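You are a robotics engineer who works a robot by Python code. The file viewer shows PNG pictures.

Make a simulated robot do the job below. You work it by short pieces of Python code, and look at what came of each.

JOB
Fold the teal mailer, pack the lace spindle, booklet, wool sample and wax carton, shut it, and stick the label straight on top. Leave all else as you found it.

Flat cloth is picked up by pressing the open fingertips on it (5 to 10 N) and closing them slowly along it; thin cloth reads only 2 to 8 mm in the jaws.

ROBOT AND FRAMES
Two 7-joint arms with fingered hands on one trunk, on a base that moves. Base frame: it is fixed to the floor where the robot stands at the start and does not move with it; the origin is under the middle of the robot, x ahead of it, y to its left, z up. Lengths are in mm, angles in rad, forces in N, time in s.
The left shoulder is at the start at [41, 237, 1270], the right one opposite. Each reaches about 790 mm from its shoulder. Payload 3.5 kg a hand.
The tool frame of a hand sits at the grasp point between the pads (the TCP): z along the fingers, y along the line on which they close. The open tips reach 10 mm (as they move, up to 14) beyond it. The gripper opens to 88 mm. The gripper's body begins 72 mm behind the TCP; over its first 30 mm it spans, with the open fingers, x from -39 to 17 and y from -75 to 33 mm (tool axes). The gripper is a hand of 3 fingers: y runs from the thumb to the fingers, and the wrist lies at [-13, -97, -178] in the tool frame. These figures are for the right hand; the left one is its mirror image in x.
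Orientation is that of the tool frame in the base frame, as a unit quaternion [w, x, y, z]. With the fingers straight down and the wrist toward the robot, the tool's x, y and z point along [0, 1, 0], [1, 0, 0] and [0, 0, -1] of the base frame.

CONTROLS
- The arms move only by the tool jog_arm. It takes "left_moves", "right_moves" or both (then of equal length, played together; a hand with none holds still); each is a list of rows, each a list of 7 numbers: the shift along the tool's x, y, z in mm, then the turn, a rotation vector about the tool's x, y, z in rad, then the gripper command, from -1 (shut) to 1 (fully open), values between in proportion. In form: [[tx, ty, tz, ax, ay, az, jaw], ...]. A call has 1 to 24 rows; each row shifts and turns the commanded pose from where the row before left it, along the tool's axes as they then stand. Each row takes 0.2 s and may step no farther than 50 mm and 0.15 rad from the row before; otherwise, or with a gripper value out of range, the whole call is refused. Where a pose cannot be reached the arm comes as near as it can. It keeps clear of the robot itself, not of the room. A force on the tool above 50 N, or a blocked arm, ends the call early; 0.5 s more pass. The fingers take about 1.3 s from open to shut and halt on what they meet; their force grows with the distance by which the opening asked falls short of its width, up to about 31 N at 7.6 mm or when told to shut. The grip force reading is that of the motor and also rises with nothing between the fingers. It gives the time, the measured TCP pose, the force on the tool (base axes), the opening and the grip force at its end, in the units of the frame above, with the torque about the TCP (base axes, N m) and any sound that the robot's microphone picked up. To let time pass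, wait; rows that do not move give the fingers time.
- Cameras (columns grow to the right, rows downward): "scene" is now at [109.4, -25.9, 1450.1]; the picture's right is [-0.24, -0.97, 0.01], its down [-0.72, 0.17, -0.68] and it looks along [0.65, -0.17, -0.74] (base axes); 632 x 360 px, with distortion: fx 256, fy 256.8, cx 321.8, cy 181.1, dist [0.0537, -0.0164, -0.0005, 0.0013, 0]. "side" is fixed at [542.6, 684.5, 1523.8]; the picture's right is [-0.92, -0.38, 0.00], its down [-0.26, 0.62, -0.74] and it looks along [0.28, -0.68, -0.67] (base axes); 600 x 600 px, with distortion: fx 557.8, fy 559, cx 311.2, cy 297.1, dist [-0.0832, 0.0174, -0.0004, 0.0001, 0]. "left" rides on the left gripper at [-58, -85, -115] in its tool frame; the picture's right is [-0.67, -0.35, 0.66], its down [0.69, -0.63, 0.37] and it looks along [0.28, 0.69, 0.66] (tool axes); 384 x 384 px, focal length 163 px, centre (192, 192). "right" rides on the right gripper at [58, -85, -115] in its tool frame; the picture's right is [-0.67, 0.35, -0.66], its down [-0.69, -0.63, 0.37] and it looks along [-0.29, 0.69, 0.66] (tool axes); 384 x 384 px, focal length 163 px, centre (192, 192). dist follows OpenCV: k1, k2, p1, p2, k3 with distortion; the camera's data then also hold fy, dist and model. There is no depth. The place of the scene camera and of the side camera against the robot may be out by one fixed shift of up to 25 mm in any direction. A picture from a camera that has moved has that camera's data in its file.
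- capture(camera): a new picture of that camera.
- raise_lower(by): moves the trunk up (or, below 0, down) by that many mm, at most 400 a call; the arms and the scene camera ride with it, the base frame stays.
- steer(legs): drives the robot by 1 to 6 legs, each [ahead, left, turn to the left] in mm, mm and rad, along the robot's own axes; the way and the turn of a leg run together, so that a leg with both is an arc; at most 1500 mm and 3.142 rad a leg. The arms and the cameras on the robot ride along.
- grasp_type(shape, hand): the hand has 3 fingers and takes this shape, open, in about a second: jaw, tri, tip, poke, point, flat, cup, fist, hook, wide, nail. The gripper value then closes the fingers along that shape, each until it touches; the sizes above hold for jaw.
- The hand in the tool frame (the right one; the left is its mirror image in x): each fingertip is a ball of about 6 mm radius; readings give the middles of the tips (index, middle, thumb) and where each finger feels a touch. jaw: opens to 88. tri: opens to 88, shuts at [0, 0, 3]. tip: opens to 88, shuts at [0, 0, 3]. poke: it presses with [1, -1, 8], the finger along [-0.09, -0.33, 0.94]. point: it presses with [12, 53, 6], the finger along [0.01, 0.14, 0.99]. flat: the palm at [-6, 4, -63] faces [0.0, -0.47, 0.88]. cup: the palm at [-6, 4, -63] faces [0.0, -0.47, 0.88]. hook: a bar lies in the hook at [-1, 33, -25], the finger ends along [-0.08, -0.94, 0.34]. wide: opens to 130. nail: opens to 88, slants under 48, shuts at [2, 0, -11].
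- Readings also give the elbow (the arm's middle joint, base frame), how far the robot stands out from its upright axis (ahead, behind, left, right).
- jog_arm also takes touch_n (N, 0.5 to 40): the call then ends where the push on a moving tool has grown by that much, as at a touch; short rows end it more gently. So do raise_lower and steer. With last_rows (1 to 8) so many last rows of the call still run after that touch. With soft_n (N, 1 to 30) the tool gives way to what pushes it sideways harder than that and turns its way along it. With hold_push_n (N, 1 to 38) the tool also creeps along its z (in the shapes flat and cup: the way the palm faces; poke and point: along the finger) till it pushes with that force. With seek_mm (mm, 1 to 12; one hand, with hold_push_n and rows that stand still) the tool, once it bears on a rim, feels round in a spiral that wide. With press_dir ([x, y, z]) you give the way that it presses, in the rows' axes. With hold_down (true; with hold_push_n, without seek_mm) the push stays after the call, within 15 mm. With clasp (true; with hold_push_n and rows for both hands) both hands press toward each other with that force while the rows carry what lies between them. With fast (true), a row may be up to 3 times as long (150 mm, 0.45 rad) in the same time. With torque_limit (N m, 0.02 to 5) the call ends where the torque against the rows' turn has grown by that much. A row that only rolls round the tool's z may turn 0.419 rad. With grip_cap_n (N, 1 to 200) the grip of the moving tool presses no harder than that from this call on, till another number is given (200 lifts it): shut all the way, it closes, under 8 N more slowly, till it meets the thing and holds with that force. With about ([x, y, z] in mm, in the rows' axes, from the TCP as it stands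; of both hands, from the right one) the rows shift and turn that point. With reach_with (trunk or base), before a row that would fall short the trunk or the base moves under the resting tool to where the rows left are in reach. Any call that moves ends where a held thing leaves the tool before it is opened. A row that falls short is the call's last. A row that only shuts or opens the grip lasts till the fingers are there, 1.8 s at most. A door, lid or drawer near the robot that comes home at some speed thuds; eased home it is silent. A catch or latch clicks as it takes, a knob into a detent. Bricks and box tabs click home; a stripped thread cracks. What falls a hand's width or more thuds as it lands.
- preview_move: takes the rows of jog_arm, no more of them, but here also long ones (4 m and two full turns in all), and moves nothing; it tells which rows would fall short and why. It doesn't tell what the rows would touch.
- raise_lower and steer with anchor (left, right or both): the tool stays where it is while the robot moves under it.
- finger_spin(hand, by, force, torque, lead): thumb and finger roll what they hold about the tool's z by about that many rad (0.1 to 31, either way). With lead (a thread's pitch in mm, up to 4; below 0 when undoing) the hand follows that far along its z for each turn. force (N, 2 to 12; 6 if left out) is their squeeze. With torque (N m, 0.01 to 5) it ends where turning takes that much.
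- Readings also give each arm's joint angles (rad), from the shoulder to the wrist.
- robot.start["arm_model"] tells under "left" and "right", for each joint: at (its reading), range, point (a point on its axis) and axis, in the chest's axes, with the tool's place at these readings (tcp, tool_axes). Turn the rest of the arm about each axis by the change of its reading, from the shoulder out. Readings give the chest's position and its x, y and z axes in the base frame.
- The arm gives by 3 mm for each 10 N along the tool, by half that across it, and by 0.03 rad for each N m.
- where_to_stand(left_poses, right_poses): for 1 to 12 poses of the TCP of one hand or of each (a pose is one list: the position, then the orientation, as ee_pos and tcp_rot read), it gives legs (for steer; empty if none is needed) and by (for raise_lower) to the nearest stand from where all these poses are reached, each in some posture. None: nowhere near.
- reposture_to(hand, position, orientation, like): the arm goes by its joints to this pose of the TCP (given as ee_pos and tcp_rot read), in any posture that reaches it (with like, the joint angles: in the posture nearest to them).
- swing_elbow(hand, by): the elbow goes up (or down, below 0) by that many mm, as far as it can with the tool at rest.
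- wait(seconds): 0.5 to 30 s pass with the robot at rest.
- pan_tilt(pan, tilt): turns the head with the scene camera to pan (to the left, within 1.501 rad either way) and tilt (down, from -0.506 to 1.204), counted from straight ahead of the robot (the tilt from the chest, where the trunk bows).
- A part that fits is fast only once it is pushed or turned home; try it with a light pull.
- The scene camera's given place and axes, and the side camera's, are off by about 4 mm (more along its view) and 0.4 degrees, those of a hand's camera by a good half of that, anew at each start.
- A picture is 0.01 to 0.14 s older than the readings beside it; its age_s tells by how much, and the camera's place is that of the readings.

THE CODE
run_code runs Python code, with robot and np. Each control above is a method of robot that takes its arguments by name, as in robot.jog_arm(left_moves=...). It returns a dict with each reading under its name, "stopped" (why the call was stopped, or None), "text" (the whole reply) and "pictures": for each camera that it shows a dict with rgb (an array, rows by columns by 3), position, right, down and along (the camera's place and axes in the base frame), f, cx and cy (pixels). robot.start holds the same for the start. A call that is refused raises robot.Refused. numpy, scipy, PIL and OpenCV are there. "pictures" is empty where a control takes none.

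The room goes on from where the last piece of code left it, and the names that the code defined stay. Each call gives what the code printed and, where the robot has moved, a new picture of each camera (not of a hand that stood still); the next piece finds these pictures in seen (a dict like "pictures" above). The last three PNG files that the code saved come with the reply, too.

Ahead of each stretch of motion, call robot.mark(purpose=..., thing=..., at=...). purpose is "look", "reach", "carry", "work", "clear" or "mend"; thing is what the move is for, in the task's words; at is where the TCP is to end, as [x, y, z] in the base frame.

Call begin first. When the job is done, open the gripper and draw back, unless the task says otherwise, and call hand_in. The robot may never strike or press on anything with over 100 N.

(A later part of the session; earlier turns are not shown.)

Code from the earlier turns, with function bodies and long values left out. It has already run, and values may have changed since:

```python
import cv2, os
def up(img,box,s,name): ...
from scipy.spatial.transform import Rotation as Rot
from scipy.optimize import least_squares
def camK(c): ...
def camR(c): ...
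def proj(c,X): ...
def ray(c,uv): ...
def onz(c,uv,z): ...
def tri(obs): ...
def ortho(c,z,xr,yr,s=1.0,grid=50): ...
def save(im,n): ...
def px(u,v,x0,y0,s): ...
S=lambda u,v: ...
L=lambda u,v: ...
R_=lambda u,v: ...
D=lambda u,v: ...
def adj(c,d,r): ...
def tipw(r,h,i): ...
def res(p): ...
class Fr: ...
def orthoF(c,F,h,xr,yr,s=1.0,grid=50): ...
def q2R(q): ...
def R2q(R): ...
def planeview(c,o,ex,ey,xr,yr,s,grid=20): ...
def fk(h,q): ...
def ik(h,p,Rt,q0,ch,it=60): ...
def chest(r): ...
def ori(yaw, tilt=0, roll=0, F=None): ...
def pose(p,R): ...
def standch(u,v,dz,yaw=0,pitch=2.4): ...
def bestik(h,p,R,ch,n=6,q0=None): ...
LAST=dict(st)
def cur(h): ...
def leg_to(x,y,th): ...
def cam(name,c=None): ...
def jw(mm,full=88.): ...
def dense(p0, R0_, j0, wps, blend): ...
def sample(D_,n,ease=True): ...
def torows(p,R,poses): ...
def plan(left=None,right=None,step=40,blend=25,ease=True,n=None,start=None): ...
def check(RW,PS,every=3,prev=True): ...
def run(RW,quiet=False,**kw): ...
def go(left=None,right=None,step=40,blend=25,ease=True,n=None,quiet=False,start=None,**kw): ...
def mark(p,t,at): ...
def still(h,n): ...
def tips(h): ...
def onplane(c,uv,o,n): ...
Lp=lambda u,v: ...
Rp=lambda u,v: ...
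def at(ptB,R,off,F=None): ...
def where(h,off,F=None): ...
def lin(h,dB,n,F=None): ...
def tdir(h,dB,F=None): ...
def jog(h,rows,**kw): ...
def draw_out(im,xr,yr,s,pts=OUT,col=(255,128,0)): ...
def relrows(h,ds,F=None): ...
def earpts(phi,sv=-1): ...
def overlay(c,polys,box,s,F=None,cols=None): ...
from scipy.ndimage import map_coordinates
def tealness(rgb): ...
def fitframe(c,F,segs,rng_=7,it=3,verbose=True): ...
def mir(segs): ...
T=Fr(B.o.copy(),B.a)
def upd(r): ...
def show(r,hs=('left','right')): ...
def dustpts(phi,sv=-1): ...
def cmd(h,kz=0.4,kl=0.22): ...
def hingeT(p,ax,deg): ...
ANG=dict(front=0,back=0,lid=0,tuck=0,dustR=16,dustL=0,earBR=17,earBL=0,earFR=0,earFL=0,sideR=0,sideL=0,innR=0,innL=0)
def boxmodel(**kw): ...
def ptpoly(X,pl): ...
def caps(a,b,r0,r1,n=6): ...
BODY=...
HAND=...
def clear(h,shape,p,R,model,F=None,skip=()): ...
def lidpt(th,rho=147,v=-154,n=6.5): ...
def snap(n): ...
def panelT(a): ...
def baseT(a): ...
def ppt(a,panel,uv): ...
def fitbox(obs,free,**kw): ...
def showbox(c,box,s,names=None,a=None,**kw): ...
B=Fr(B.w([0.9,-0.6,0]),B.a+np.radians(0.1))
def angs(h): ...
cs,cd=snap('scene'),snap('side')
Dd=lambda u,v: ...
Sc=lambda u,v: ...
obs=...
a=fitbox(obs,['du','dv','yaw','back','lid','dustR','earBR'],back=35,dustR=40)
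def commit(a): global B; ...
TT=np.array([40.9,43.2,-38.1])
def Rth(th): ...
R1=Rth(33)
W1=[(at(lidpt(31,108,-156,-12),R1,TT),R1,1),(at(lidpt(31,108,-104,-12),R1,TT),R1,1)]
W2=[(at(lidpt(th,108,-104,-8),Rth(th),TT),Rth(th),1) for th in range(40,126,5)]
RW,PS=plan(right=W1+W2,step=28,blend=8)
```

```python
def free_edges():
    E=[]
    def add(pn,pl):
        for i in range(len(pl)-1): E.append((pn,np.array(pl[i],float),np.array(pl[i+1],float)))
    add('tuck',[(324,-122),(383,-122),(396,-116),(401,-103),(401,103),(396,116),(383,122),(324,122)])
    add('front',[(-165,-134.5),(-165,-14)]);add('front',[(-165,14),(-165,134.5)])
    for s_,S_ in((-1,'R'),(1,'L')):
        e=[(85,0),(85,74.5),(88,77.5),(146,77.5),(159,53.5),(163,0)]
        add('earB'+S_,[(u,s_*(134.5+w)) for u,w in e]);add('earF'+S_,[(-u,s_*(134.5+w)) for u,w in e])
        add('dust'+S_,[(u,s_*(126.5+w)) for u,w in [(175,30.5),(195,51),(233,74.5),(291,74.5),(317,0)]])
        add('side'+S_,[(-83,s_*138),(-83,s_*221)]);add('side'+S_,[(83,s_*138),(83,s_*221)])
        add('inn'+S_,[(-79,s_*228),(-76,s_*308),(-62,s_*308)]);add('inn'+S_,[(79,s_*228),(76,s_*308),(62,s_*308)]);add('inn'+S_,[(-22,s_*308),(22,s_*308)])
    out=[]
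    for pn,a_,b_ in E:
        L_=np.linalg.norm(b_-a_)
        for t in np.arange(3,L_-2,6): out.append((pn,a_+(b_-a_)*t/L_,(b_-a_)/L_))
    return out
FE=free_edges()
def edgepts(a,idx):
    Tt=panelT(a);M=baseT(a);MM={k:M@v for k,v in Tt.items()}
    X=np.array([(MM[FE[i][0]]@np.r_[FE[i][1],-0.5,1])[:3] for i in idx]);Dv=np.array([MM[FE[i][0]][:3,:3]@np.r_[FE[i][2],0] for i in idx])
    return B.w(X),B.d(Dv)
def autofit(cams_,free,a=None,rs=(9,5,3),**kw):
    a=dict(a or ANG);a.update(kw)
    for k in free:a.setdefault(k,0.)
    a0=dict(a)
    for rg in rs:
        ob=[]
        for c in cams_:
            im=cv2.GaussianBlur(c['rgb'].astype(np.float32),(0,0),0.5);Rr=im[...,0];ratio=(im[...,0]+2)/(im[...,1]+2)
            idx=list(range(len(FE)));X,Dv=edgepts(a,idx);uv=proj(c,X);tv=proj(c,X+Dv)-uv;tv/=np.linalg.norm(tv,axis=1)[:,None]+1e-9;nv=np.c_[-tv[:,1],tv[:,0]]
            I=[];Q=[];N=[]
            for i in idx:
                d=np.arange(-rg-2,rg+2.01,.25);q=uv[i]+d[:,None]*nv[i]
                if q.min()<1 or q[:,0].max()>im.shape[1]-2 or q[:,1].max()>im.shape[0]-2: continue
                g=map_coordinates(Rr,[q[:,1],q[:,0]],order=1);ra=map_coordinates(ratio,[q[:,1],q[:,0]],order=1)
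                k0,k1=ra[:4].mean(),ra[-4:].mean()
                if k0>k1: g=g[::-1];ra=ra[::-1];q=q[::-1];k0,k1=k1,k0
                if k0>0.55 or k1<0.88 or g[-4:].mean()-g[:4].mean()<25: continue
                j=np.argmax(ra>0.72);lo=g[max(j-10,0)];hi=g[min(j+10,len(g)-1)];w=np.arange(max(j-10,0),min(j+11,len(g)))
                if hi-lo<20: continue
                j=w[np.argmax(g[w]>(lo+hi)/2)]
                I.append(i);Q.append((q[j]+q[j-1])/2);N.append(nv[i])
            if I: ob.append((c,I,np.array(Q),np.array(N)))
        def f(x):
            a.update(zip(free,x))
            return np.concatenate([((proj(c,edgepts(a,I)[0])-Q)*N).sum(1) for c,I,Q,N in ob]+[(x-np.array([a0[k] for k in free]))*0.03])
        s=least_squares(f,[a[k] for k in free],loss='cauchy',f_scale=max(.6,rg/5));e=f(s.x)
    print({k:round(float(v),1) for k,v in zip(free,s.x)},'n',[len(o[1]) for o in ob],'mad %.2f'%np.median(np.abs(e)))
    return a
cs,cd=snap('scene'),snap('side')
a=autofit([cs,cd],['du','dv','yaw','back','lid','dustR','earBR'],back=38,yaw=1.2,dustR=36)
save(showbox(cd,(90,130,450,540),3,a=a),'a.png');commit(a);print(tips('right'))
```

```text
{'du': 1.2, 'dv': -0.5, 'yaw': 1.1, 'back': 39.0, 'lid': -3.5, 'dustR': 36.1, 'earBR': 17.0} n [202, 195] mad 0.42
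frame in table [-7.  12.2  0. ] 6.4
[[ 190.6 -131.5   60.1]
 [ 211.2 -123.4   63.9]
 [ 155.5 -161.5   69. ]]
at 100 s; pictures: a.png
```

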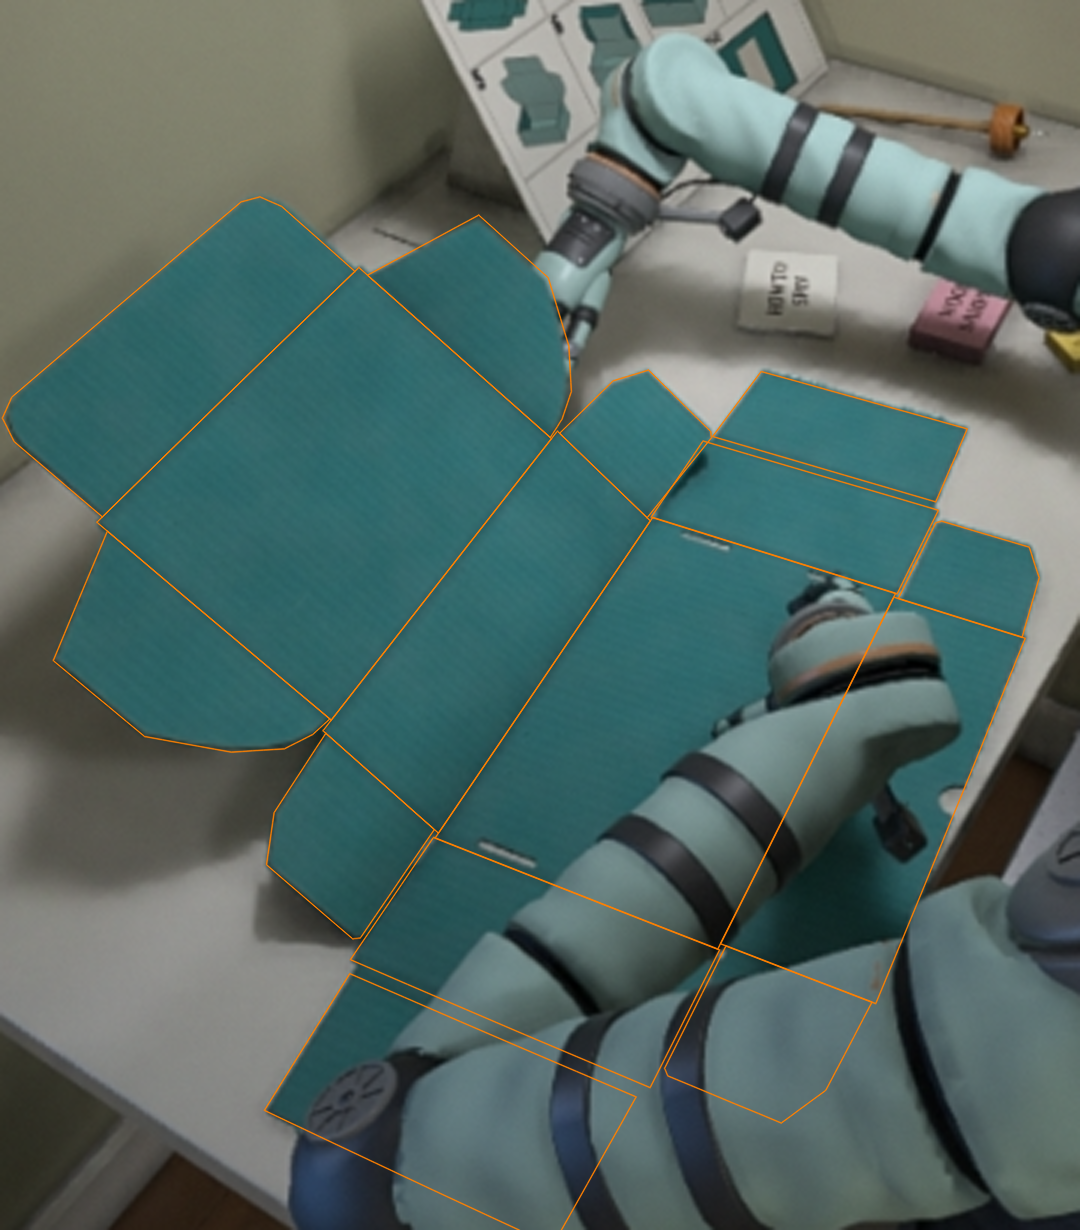

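```python
def Rth(th): return ori(np.interp(th,[33,70],[78,84]),np.interp(th,[33,70,120],[27,20,13]),np.interp(th,[33,90,130,160],[-12,10,10,0]))
R1=Rth(33)
W1=[(at(lidpt(32,108,-160,-12),R1,TT),R1,1),(at(lidpt(32,108,-100,-12),R1,TT),R1,1)]
W2=[(at(lidpt(th,108,-100,-8),Rth(th),TT),Rth(th),1) for th in range(42,93,5)]
mark('work','teal mailer: overbend the back wall',at(lidpt(122,108,-100,-8),Rth(122),TT))
r=go(right=W1+W2,step=26,blend=8)
r=upd(robot.wait(seconds=0.5));show(r);print(tips('right'))
cs,cd=snap('scene'),snap('side')
a=autofit([cs,cd],['du','dv','yaw','pitch','back','lid','dustR','earBR'],back=88,lid=4,dustR=33,rs=(14,9,5,3))
save(showbox(cd,(130,100,450,540),2.5,a=a),'a.png')
```

```text
t 102.8 stopped None
  ( left F [ 0.1 -0.3 14.9] hold 15 elb h 133 )
  right B [ 113.9 -133.8   51.4] F [2.2 0.2 0.2] w 0.2 gf 0.0 elb [-133.  -351.9  118.2] q [  54.   33.  -18.   79.  128. -106.  -18.]
     right_touch [None, None, [38.2, 46.9, -40.6]]
t 103.5 stopped None
  left B [-41.  -35.4  11.1] F [ 1.7 -0.5 15.6] w 75.8 gf 0.1 elb [-50.9 357.7 132.8] q [ 60.  39. -75. 136.  33. -77.  29.]
     left_mean force [1.06, -0.3, 15.56]
     left_touch [[-7.8, 45.8, 9.1], None, [-2.5, -53.1, 6.8]]
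  right B [ 114.  -133.4   51.6] F [2.1 0.5 0.8] w 0.2 gf 0.1 elb [-133.  -351.9  118.2] q [  54.   33.  -18.   79.  128. -106.  -18.]
     right_mean force [2.54, 1.28, -0.06]
     right_touch [None, None, [42.1, 46.0, -39.0]]
[[119.6 -61.8  95.6]
 [139.4 -54.4  89.5]
 [ 92.2 -96.9 108.4]]
{'du': -0.2, 'dv': 0.1, 'yaw': 0.1, 'pitch': 0.8, 'back': 85.8, 'lid': 2.6, 'dustR': 30.0, 'earBR': 19.7} n [214, 193] mad 0.48
at 104 s; pictures: scene, right, side, a.png
```

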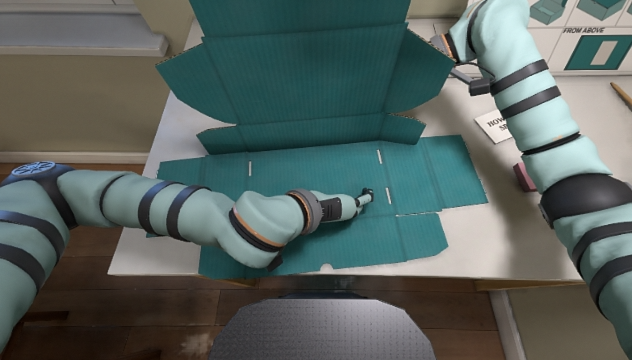

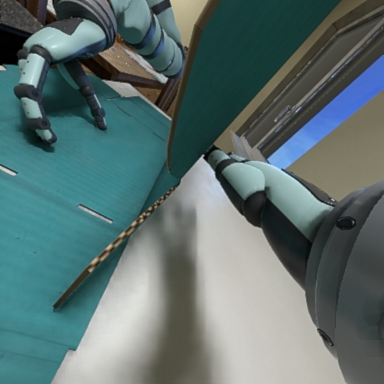

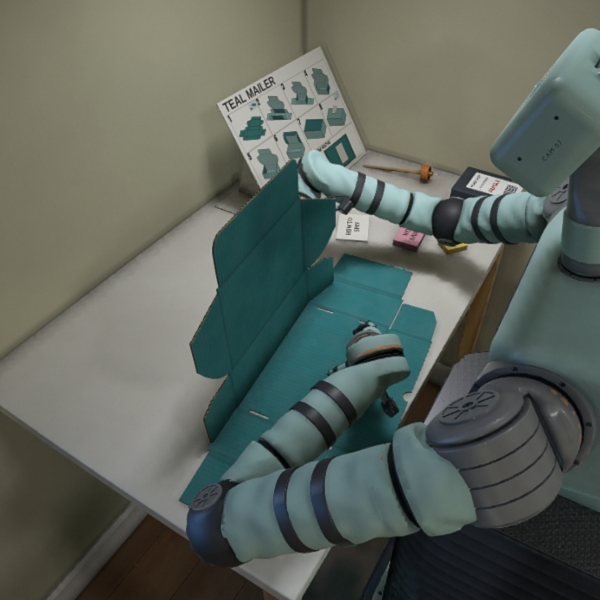

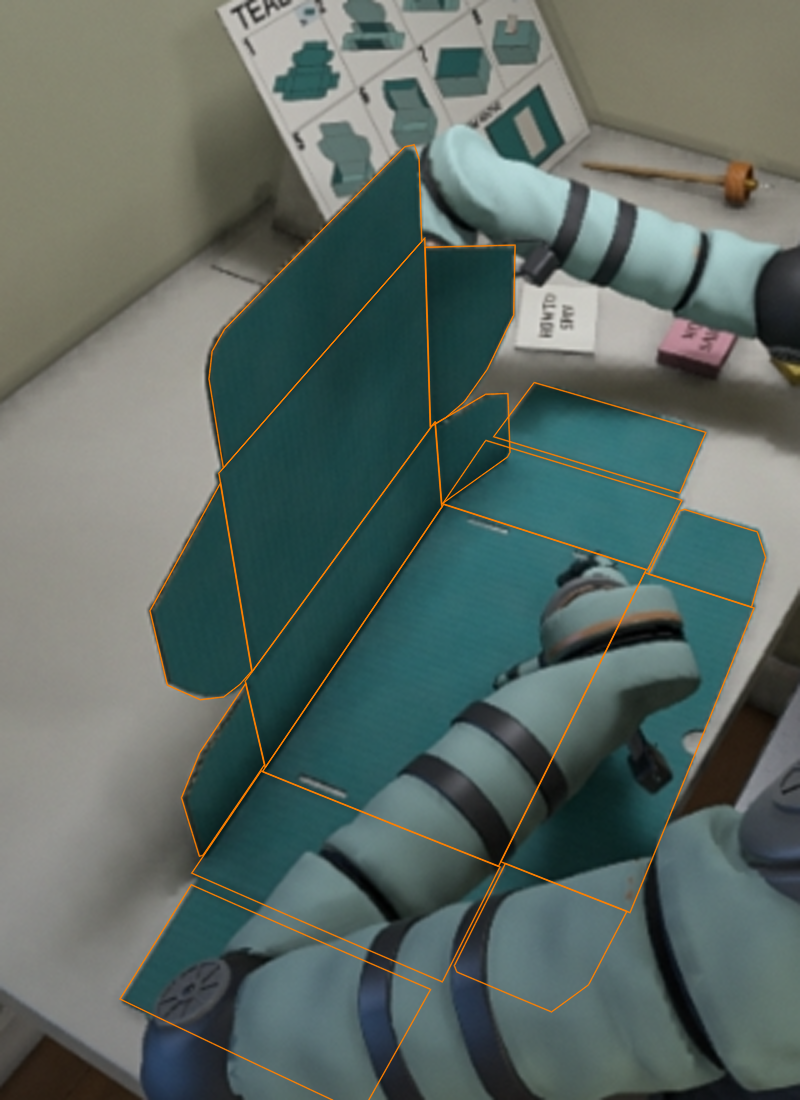

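```python
HAND['jaw']=dict(BODY,index=caps([5,49,2],[7,52,-28],6.5,8,4)+caps([7,52,-28],[8,18,-70],8,9,4),middle=caps([-9,50,3],[-12,54,-26],6.5,8,4)+caps([-12,54,-26],[-13,24,-66],8,9,4),thumb=caps([0,-50,1],[0,-28,-68],6.5,16))
def armclear(h,model,r=None):
    r=r or LAST;x,Rx,pts,axs=fk(h,r[h+'_joint angles']);cp,cR=chest(r);pts=B.l(cp+pts@cR.T)
    X=np.linspace(pts[3],pts[5],8);return {n:round(float((ptpoly(X,pl)-50).min())) for n,pl in model.items() if pl[:,2].max()>1}
commit(a);ANG.update(dustR=30,earBR=17.5)
p,R=cur('left')
for th in(120,128,134,140):
    m=boxmodel(back=th,lid=6);print(th,clear('left','jaw',p,R,m),armclear('left',m))
```

```text
frame in table [-7.2 12.3  0. ] 6.5
120 {'palm': '55 table', 'wrist': '36 tuck', 'cam': '41 table', 'index': '4 table', 'middle': '12 table', 'thumb': '3 table'} {'back': 116, 'lid': 31, 'tuck': 31, 'earBR': 238, 'dustR': 178, 'earBL': 105, 'dustL': 17}
128 {'palm': '42 lid', 'wrist': '1 tuck', 'cam': '41 table', 'index': '4 table', 'middle': '12 table', 'thumb': '3 table'} {'back': 111, 'lid': -3, 'tuck': -3, 'earBR': 235, 'dustR': 168, 'earBL': 101, 'dustL': -11}
134 {'palm': '23 lid', 'wrist': '-26 tuck', 'cam': '41 table', 'index': '4 table', 'middle': '12 table', 'thumb': '3 table'} {'back': 108, 'lid': -28, 'tuck': -29, 'earBR': 233, 'dustR': 163, 'earBL': 99, 'dustL': -29}
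140 {'palm': '3 lid', 'wrist': '-50 tuck', 'cam': '40 lid', 'index': '4 table', 'middle': '12 table', 'thumb': '3 table'} {'back': 107, 'lid': -42, 'tuck': -48, 'earBR': 232, 'dustR': 162, 'earBL': 99, 'dustL': -35}
at 104 s; pictures: none, as the robot has not moved
```

```python
p,R=cur('left');c0=np.array([-4,0,6.]);pc=p+R@c0;axis=B.d([0,-1,0])
for dr in(10,14):
    R2=Rot.from_rotvec(axis*np.radians(dr)).as_matrix()@R;p2=pc-R2@c0
    q,ep,er,pts=ik('left',p2,R2,LAST['left_joint angles'],chest(LAST));rr=dict(LAST);rr['left_joint angles']=q
    print(dr,np.round(q*57.3),B.l(pts[3]),B.l(pts[5]))
    for th in(130,135,140):
        m=boxmodel(back=th,lid=0);print(th,clear('left','jaw',p2,R2,m),armclear('left',m,rr))
```

```text
10 [ 57.  36. -79. 136.  21. -82.  27.] [-59.9 352.9 110.2] [-151.5   81.7  135.3]
130 {'palm': '46 table', 'wrist': '40 tuck', 'cam': '21 table', 'index': '2 table', 'middle': '12 table', 'thumb': '5 table'} {'back': 116, 'lid': 33, 'tuck': 34, 'earBR': 242, 'dustR': 178, 'earBL': 104, 'dustL': 19}
135 {'palm': '46 table', 'wrist': '18 tuck', 'cam': '21 table', 'index': '2 table', 'middle': '12 table', 'thumb': '5 table'} {'back': 114, 'lid': 13, 'tuck': 12, 'earBR': 240, 'dustR': 171, 'earBL': 101, 'dustL': 1}
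140 {'palm': '31 lid', 'wrist': '-5 tuck', 'cam': '21 table', 'index': '2 table', 'middle': '12 table', 'thumb': '5 table'} {'back': 112, 'lid': -8, 'tuck': -10, 'earBR': 238, 'dustR': 165, 'earBL': 100, 'dustL': -16}
14 [ 56.  36. -80. 136.  16. -83.  27.] [-64.3 351.6 104. ] [-160.4   81.8  127.2]
130 {'palm': '42 table', 'wrist': '52 tuck', 'cam': '13 table', 'index': '2 table', 'middle': '12 table', 'thumb': '5 table'} {'back': 120, 'lid': 43, 'tuck': 45, 'earBR': 246, 'dustR': 183, 'earBL': 106, 'dustL': 28}
135 {'palm': '42 table', 'wrist': '30 tuck', 'cam': '13 table', 'index': '2 table', 'middle': '12 table', 'thumb': '5 table'} {'back': 117, 'lid': 24, 'tuck': 24, 'earBR': 243, 'dustR': 175, 'earBL': 104, 'dustL': 11}
140 {'palm': '37 lid', 'wrist': '6 tuck', 'cam': '13 table', 'index': '2 table', 'middle': '12 table', 'thumb': '5 table'} {'back': 114, 'lid': 3, 'tuck': 2, 'earBR': 242, 'dustR': 169, 'earBL': 102, 'dustL': -7}
at 104 s; pictures: none, as the robot has not moved
```

```python
rv=R.T@axis*np.radians(4)
mark('work','teal mailer: hold the base, leaning clear of the lid',cur('left')[0])
r=jog('left',[[0,0,0]+[float(x) for x in rv]+[1]]*3,hold_push_n=14,hold_down=True,press_dir=tdir('left',[0,0,-1]),about=[float(x) for x in c0])
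mark('work','teal mailer: overbend the back wall',at(lidpt(142,108,-100,-8),Rth(142),TT))
W2=[(at(lidpt(th,106,-96,-8),Rth(th),TT),Rth(th),1) for th in range(97,143,5)]
r=go(right=W2,step=18,blend=0)
r=upd(robot.wait(seconds=1.0));show(r);print(tips('right'))
cs,cd=snap('scene'),snap('side')
a=autofit([cs,cd],['du','dv','yaw','pitch','back','lid','sideR'],back=137,lid=3,earBR=10,rs=(14,9,5,3))
save(showbox(cd,(150,180,520,540),2.5,a=a),'a.png')
```

```text
t 105.0 stopped None
  left B [-43.1 -35.3  10.9] F [-1.5 -1.  13.4] w 74.7 gf 0.1 elb [-66.4 356.  106.5] q [ 56.  37. -79. 137.  18. -82.  27.]
     left_touch [[-7.4, 45.2, 9.3], None, [-6.1, -51.0, 6.6]]
  ( right F [ 2.2  0.4 -1.1] hold None elb h 118 )
t 107.0 stopped None
  ( left F [-3.2  3.1 13.2] hold 14 elb h 103 )
  right B [  34.6 -131.5   21.8] F [ 2.7 -0.7  2.5] w 0.2 gf 0.0 elb [-201.7 -378.    77.3] q [  40.   37.  -17.  102.  121. -102.  -14.]
     right_touch [None, None, [41.2, 48.3, -31.5]]
t 108.1 stopped None
  left B [-44.1 -33.6   9.6] F [-2.2  3.8 11.5] w 80.3 gf 0.1 elb [-66.  354.8 107.2] q [ 56.  37. -79. 137.  18. -81.  27.]
     left_mean force [-2.08, 4.1, 11.96]
     left_touch [[-6.4, 46.5, 9.2], None, None]
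  right B [  34.2 -131.3   21.4] F [ 0.6 -1.   1.6] w 0.2 gf 0.0 elb [-201.7 -378.    77.3] q [  40.   37.  -17.  102.  121. -102.  -14.]
     right_mean force [2.57, -0.37, 1.69]
     right_touch [None, None, [42.3, 47.7, -34.0]]
[[ 36.3 -57.4  61.6]
 [ 56.4 -50.   56.4]
 [  7.3 -91.7  74.7]]
{'du': -3.4, 'dv': -1.9, 'yaw': -0.1, 'pitch': 1.2, 'back': 114.1, 'lid': 33.8, 'sideR': -0.5} n [130, 117] mad 0.39
at 108 s; pictures: scene, right, left, side, a.png
```

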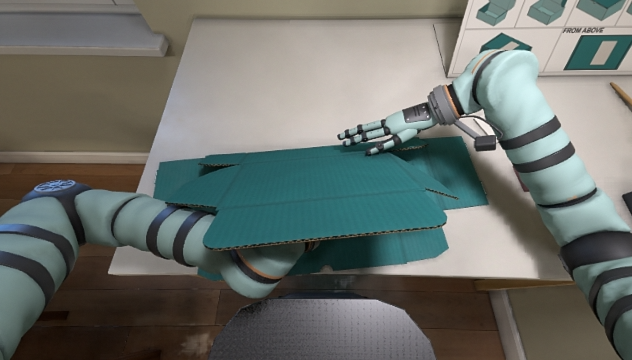

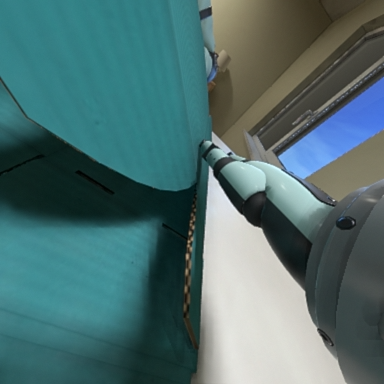

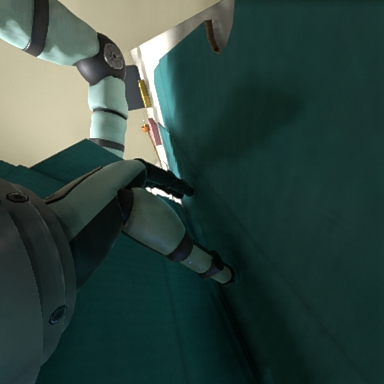

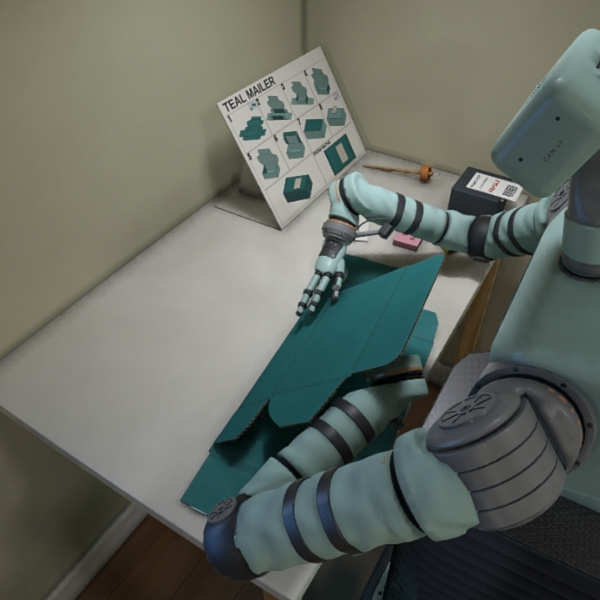

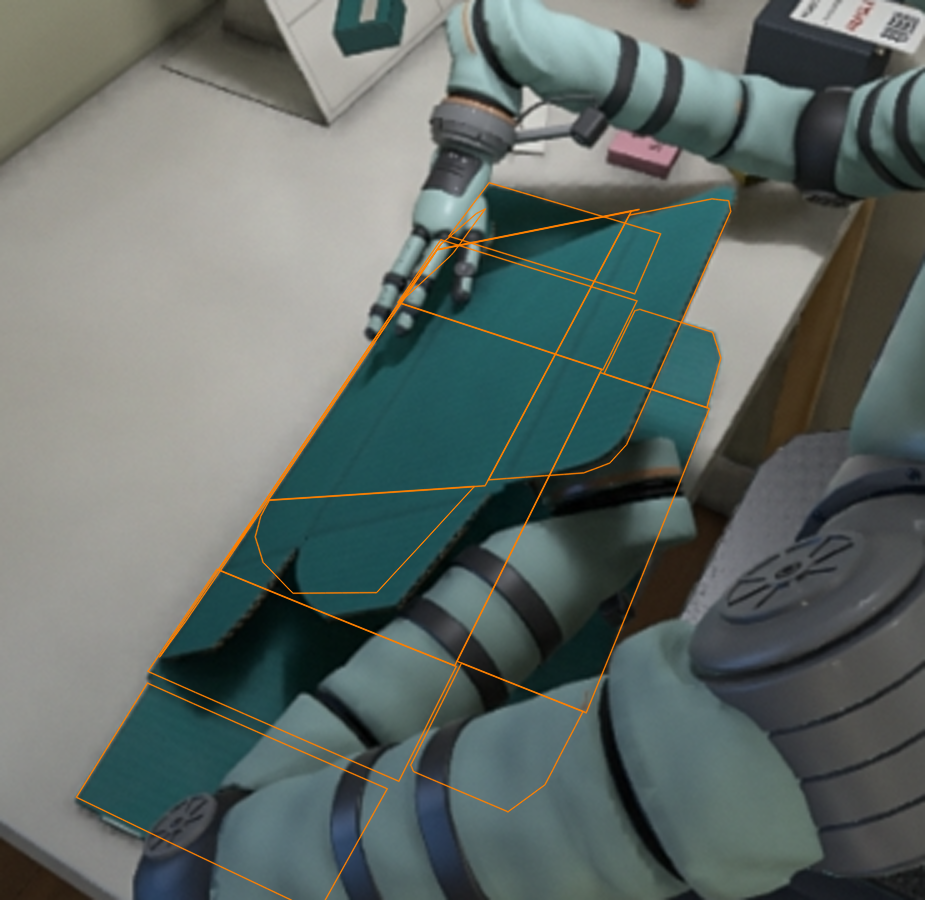

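```python
B=Fr(B.w([-2.5,-1,0]),B.a)
mark('clear','teal mailer: let the back wall spring up',at(lidpt(72,112,-104,-8),Rth(80),TT))
W2=[(at(lidpt(th,106+(140-th)/10,-96-(140-th)/10,-8),Rth(max(th,80)),TT),Rth(max(th,80)),1) for th in range(132,70,-10)]
r=go(right=W2,step=24,blend=0)
print(tips('right'))
cs,cd=snap('scene'),snap('side')
a=autofit([cs,cd],['du','dv','yaw','back','lid','dustR','earBR'],back=86,lid=0,earBR=15,rs=(14,9,5,3))
save(showbox(cd,(130,100,450,540),2.5,a=a),'a.png')
```

```text
t 111.4 stopped None
  ( left F [-1.2  2.3 15.5] hold 14 elb h 105 )
  right B [ 158.1 -135.3   51. ] F [ 0.2 -0.9 -0.7] w 0.2 gf 0.0 elb [-112.5 -332.1  131.7] q [  59.   30.  -17.   67.  126. -105.  -28.]
[[160.5 -65.2  97.6]
 [180.8 -57.7  93.4]
 [133.5 -99.3 106.8]]
{'du': -0.3, 'dv': 1.7, 'yaw': -0.2, 'back': 66.1, 'lid': 2.7, 'dustR': 30.7, 'earBR': 10.0} n [189, 200] mad 0.41
at 112 s; pictures: scene, right, side, a.png
```

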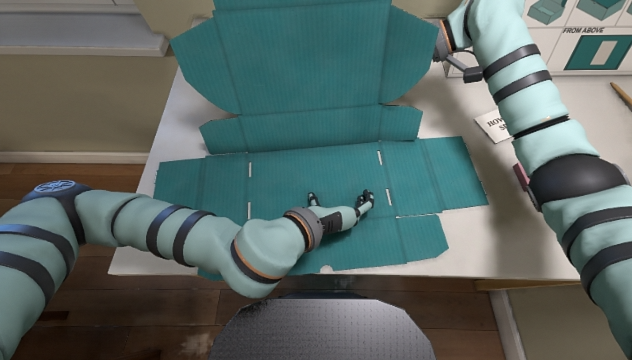

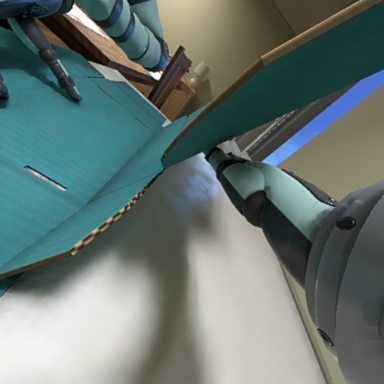

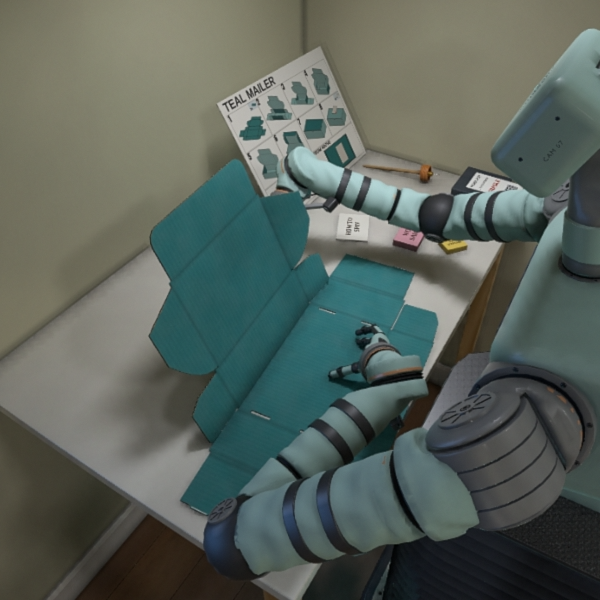

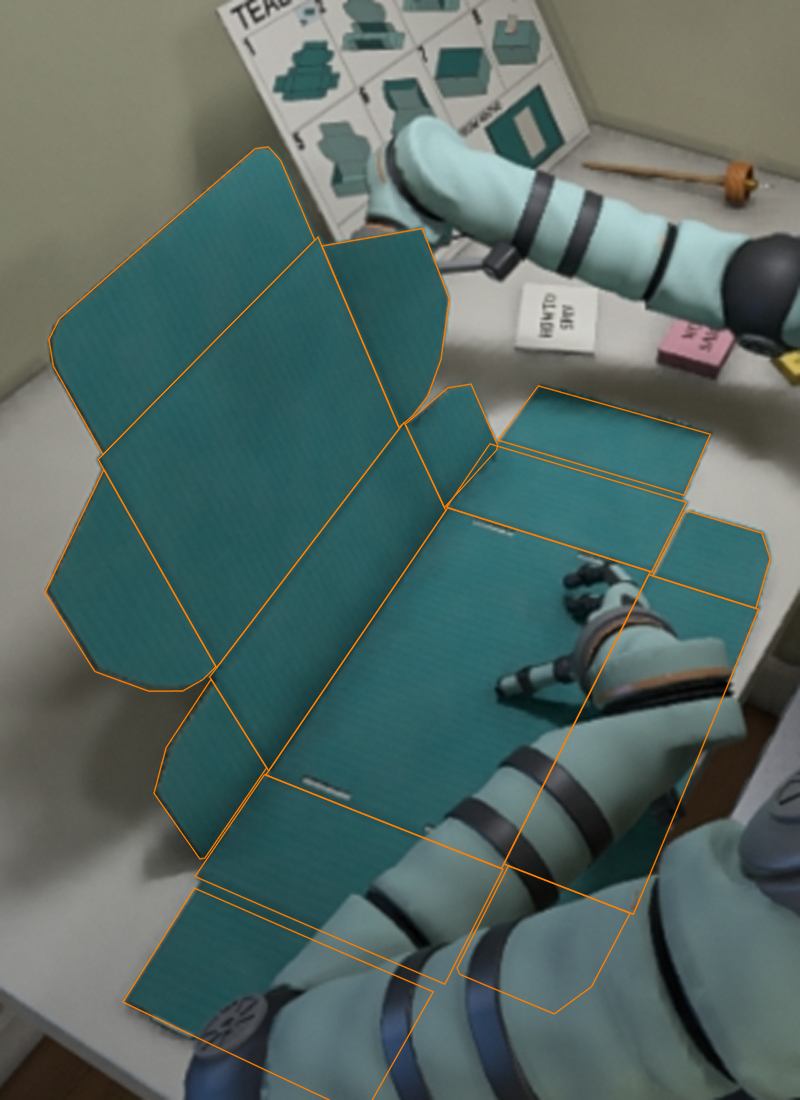

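```python
commit(a)
mark('work','teal mailer: overbend the back wall further',cur('right')[0])
r=upd(robot.raise_lower(by=70,anchor='both'));show(r);print(B.l(r['chest position']),tips('right'),tips('left'),angs('left'))
p,R=cur('left')
for th in(124,128,132):
    m=boxmodel(back=th,lid=4);print(th,clear('left','jaw',p,R,m),armclear('left',m))
Lw=[(p+[0,0,12],R,1),(B.w([-45,120,22]),ori(-92,3,48),1),(B.w([-30,300,35]),ori(-90,3,35),1)]
RW,PS=plan(Lw,step=45,blend=10);check(RW,PS,1)
q=np.array(LAST['left_joint angles']);m=boxmodel(back=126,lid=4)
for pp_,RR,_ in PS['left']:
    q=ik('left',pp_,RR,q,chest(LAST))[0];rr=dict(LAST);rr['left_joint angles']=q
    print(clear('left','jaw',pp_,RR,m,skip=('index','middle','thumb')),min(armclear('left',m,rr).values()))
```

```text
frame in table [-10.1  12.4   0. ] 6.2
t 113.6 stopped None
  left B [-40.2 -34.   11.2] F [-0.3  4.5 15.7] w 80.4 gf 0.0 elb [-100.3  363.5  174. ] q [ 50.  36. -86. 122.   3. -64.  28.]
     left_touch [[-7.4, 46.1, 8.9], None, None]
  right B [ 159.6 -136.2   50.5] F [ 0.3  0.4 -0.8] w 0.2 gf 0.0 elb [-117.4 -289.3  209. ] q [  59.   21.  -15.   43.  119. -104.  -47.]
     right_touch [None, None, [39.6, 45.2, -42.4]]
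[-395.7   33.3  360.5] [[ 161.5  -66.    96.8]
 [ 181.8  -58.4   92.6]
 [ 135.1 -101.4  105.5]] [[-46.  -74.5   6.3]
 [-39.  -84.9  16.8]
 [-32.5  16.3   9.2]] [-96.1  50.7   3. ]
124 {'palm': '45 table', 'wrist': '55 table', 'cam': '16 table', 'index': '3 table', 'middle': '13 table', 'thumb': '4 table'} {'back': 143, 'lid': 51, 'tuck': 52, 'earBR': 249, 'dustR': 191, 'earBL': 142, 'dustL': 42}
128 {'palm': '45 table', 'wrist': '42 tuck', 'cam': '16 table', 'index': '3 table', 'middle': '13 table', 'thumb': '4 table'} {'back': 141, 'lid': 35, 'tuck': 35, 'earBR': 247, 'dustR': 183, 'earBL': 140, 'dustL': 29}
132 {'palm': '45 table', 'wrist': '24 tuck', 'cam': '16 table', 'index': '3 table', 'middle': '13 table', 'thumb': '4 table'} {'back': 138, 'lid': 19, 'tuck': 17, 'earBR': 245, 'dustR': 177, 'earBL': 138, 'dustL': 17}
left 0 tcp [-40.5 -25.8  23. ] err 0 q [ 50.  37. -85. 125.   5. -65.  28.] elb [-98.7 371.7 180.9] wr [-154.2   92.4  142.6]
left 1 tcp [-41.7  14.5  22.8] err 0 q [ 48.  45. -86. 130.   2. -63.  29.] elb [-110.2  409.6  194. ] wr [-156.2  130.5  143.9]
left 2 tcp [-43.   54.8  22.5] err 0 q [ 46.  53. -86. 133.  -2. -59.  31.] elb [-125.6  446.2  211.8] wr [-158.1  168.6  145.1]
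left 3 tcp [-44.2  95.2  22.2] err 0 q [ 44.  61. -86. 136.  -6. -53.  32.] elb [-145.   479.9  234.2] wr [-159.9  206.7  146.3]
left 4 tcp [-43.7 135.5  23.1] err 0 q [ 42.  70. -85. 138. -11. -46.  34.] elb [-165.3  509.1  264. ] wr [-157.6  245.2  150.4]
left 5 tcp [-40.4 175.6  26. ] err 0 q [ 41.  79. -84. 138. -15. -36.  37.] elb [-185.2  531.6  300.8] wr [-148.5  284.4  159. ]
left 6 tcp [-37.  215.7  28.9] err 0 q [ 39.  87. -81. 137. -20. -25.  41.] elb [-207.6  547.   334.6] wr [-139.1  323.6  167.3]
left 7 tcp [-33.7 255.9  31.8] err 0 q [ 33.  94. -74. 134. -29. -13.  48.] elb [-231.6  556.5  361.4] wr [-129.5  362.8  175.3]
left 8 tcp [-31.2 286.   34. ] err 0 q [ 19.  97. -58. 131. -40.  -4.  56.] elb [-253.5  562.1  372. ] wr [-122.1  392.2  181.1]
left 9 tcp [-30. 300.  35.] err 0 q [  8.  97. -45. 129. -44.   2.  58.] elb [-266.9  565.   371.6] wr [-118.6  406.   183.7]
every row is in reach
left fingertips at the last pose, as now bent (base frame): [[755.0, 352.0, 834.0], [766.0, 343.0, 842.0], [764.0, 444.0, 837.0]]
{'palm': '57 table', 'wrist': '43 tuck', 'cam': '28 table'} 33
{'palm': '58 table', 'wrist': '44 tuck', 'cam': '30 table'} 45
{'palm': '58 table', 'wrist': '48 dustL', 'cam': '31 table'} 55
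{'palm': '58 table', 'wrist': '50 dustL', 'cam': '32 table'} 63
{'palm': '60 table', 'wrist': '48 dustL', 'cam': '36 table'} 69
{'palm': '55 dustL', 'wrist': '46 dustL', 'cam': '46 table'} 81
{'palm': '56 dustL', 'wrist': '63 dustL', 'cam': '55 table'} 103
{'palm': '62 dustL', 'wrist': '91 dustL', 'cam': '64 table'} 132
{'palm': '76 dustL', 'wrist': '96 table', 'cam': '71 table'} 156
{'palm': '81 table', 'wrist': '98 table', 'cam': '74 table'} 168
at 114 s; pictures: scene, side
```

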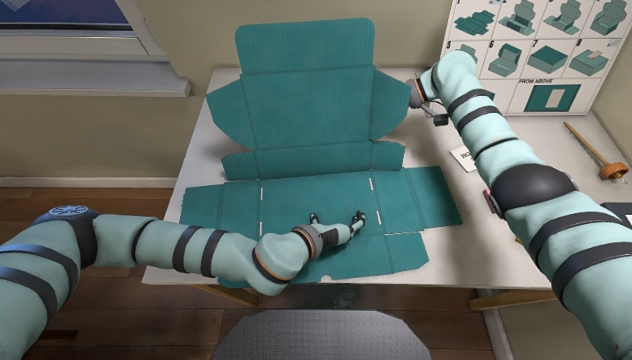

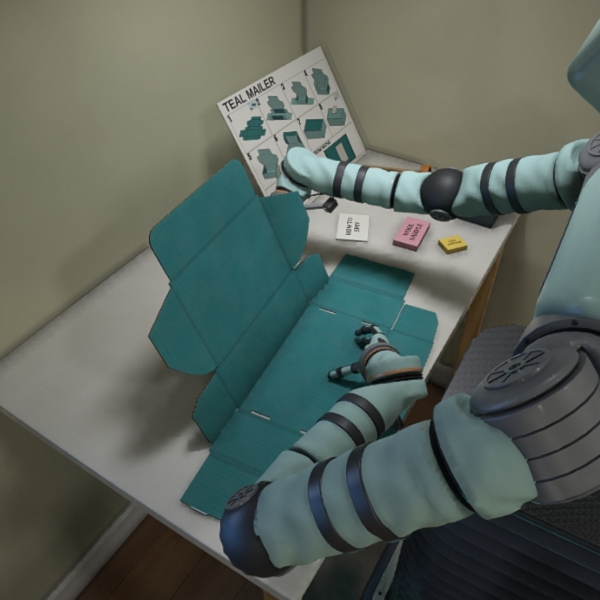

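```python
r=jog('left',still('left',2),hold_push_n=13,hold_down=True,press_dir=tdir('left',[0,0,-1]))
def Rth(th): return ori(84,np.interp(th,[70,120,165],[20,13,16]),np.interp(th,[70,130,165],[8,8,-3]))
mark('work','teal mailer: overbend the back wall',at(lidpt(165,100,-92,-9),Rth(165),TT))
W2=[(at(lidpt(th,np.interp(th,[70,132],[112,104]),-96,-8),Rth(th),TT),Rth(th),1) for th in np.linspace(75,132,12)]
r=go(right=W2,step=22,blend=0)
p,R=cmd('left');p0=cur('left')[0]
Lw=[(p0+[0,0,12],R,1),(B.w([-45,120,24]),ori(-90,3,46),1),(B.w([-40,230,32]),ori(-75,3,32),1),(B.w([-15,295,55]),ori(-55,0,12),1)]
mark('clear','teal mailer: left hand out from under the lid',Lw[-1][0])
r=go(left=Lw,step=45,blend=12,start={'left':(p,R)});show(r,['right'])
cs,cd=snap('scene'),snap('side')
save(showbox(cd,(150,150,520,540),2.5,back=128,lid=4),'a.png')
```

```text
t 116.4 stopped None
  left B [-40.5 -34.6  11.3] F [-0.6  0.7 12.7] w 84.6 gf 0.0 elb [-100.4  360.7  171.9] q [ 50.  36. -86. 122.   3. -64.  28.]
     left_mean force [-0.26, 1.2, 13.3]
     left_touch [[-7.7, 44.4, 9.6], None, None]
  ( right F [0.4 0.3 0.1] hold None elb h 209 )
t 118.2 stopped None
  ( left F [-1.8  0.9 11.7] hold 13 elb h 176 )
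  right B [  50.7 -132.4   31. ] F [1.8 0.4 0.1] w 0.2 gf 0.0 elb [-208.9 -344.9  142.4] q [  37.   29.  -19.   84.  116. -101.  -28.]
     right_touch [None, None, [38.6, 49.9, -33.0]]
t 121.9 stopped None
  left B [-13.5 294.6  61.1] F [-0.2 -0.3 -0.8] w 87.1 gf 0.1 elb [-221.9  545.3  409. ] q [ 54. 100. -82. 136.  41. -28.  39.]
  ( right F [ 1.1 -0.8 -0.8] hold None elb h 142 )
t 121.9 stopped None
  ( left F [-0.2 -0.3 -0.8] hold None elb h 409 )
  right B [  51.3 -131.1   30.3] F [ 1.1 -0.8 -0.8] w 0.2 gf 0.0 elb [-208.9 -344.9  142.4] q [  37.   29.  -19.   84.  116. -101.  -28.]
     right_touch [None, None, [36.5, 47.5, -37.1]]
at 122 s; pictures: scene, right, left, side, a.png
```

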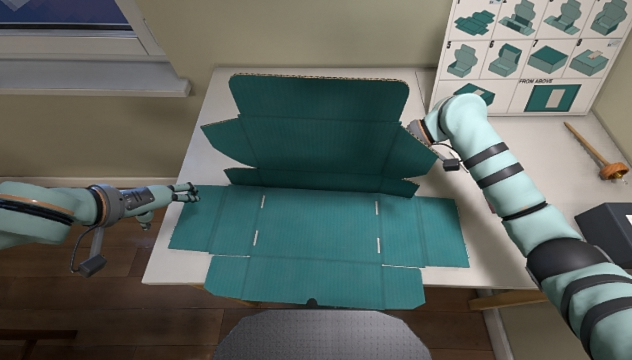

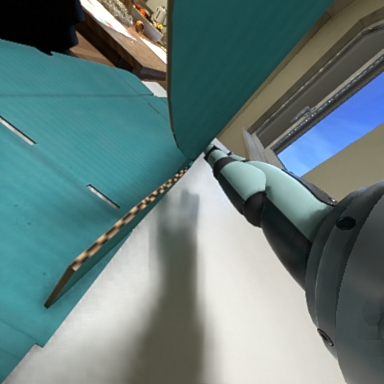

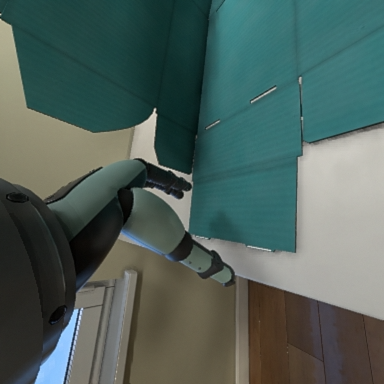

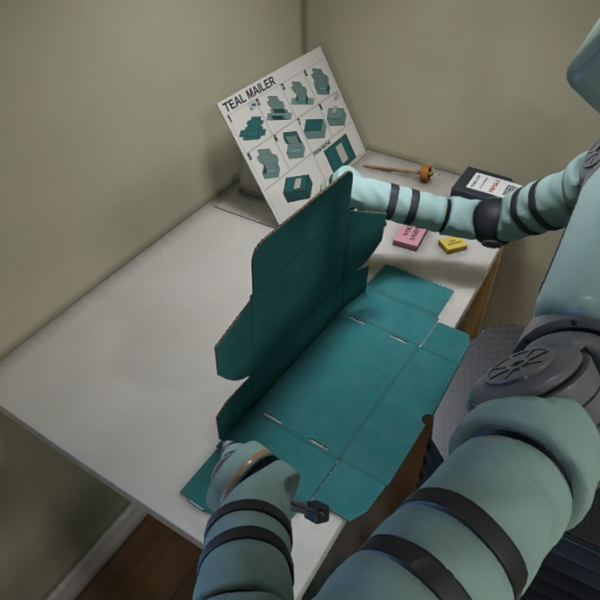

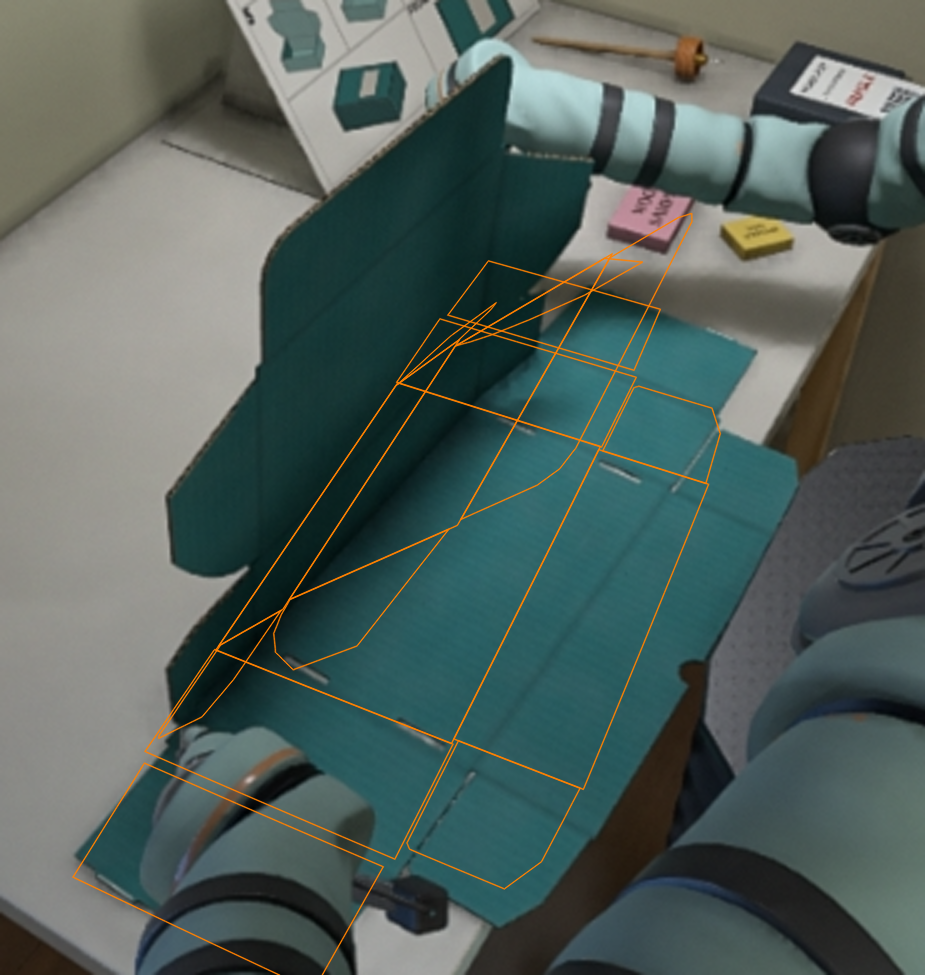

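```python
Dd=lambda u,v:px(u,v,150,150,2.5)
obs=[(cd,'innR',(-76,-308),Dd(757,351)),(cd,'innL',(76,308),Dd(76,856)),(cd,'earFR',(-147,-212),Dd(796,460)),(cd,'earFL',(-147,212),Dd(500,927)),(cd,'lid',(324,126.5),Dd(258,370)),(cd,'dustL',(291,201),Dd(167,495)),(cd,'dustR',(291,-201),Dd(592,160))]
a=fitbox(obs,['du','dv','yaw','back','lid'],back=95,du=-50,yaw=-7)
a=autofit([cs,cd],['du','dv','yaw','back','lid','dustR','earBR'],a=a)
save(showbox(cd,(150,150,520,540),2.5,a=a),'a.png');save(showbox(cs,(130,50,500,340),3,a=a),'b.png')
commit(a);print(tips('right'),LAST['right_fingertips'])
for z in (80,100,120,140): print(z,T.l(onz(cs,[(250,311),(385,310)],T.o[2]+z))[:,:2].ravel(),T.l(onz(cd,[(457,358),(520,324)],T.o[2]+z))[:,:2].ravel())
```

```text
{'du': -38.9, 'dv': 15.1, 'yaw': -8.7, 'back': 91.0, 'lid': 4.7} res [0.3 0.7 0.4 0.6 0.7 0.8 0.8]
{'du': -37.9, 'dv': 18.6, 'yaw': -8.9, 'back': 93.4, 'lid': 2.0, 'dustR': 29.1, 'earBR': 9.2} n [203, 188] mad 0.67
frame in table [-49.4  14.1   0. ] -2.6
[[101.8 -48.3  70.7]
 [120.4 -37.9  65.1]
 [ 84.3 -85.3  82.9]] [[9.9, 80.9, -21.1], [-9.8, 89.3, -15.9], [30.7, 48.0, -38.9]]
80 [-231.5  118.3 -229.   -96.5] [-221.5  -52.5 -286.6 -177.9]
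100 [-232.7  113.4 -230.3  -92.1] [-224.6  -33.8 -287.7 -155.3]
120 [-233.9  108.5 -231.6  -87.7] [-227.7  -15.  -288.8 -132.7]
140 [-235.2  103.5 -233.   -83.3] [-230.8    3.7 -289.9 -110.1]
at 122 s; pictures: a.png, b.png
```

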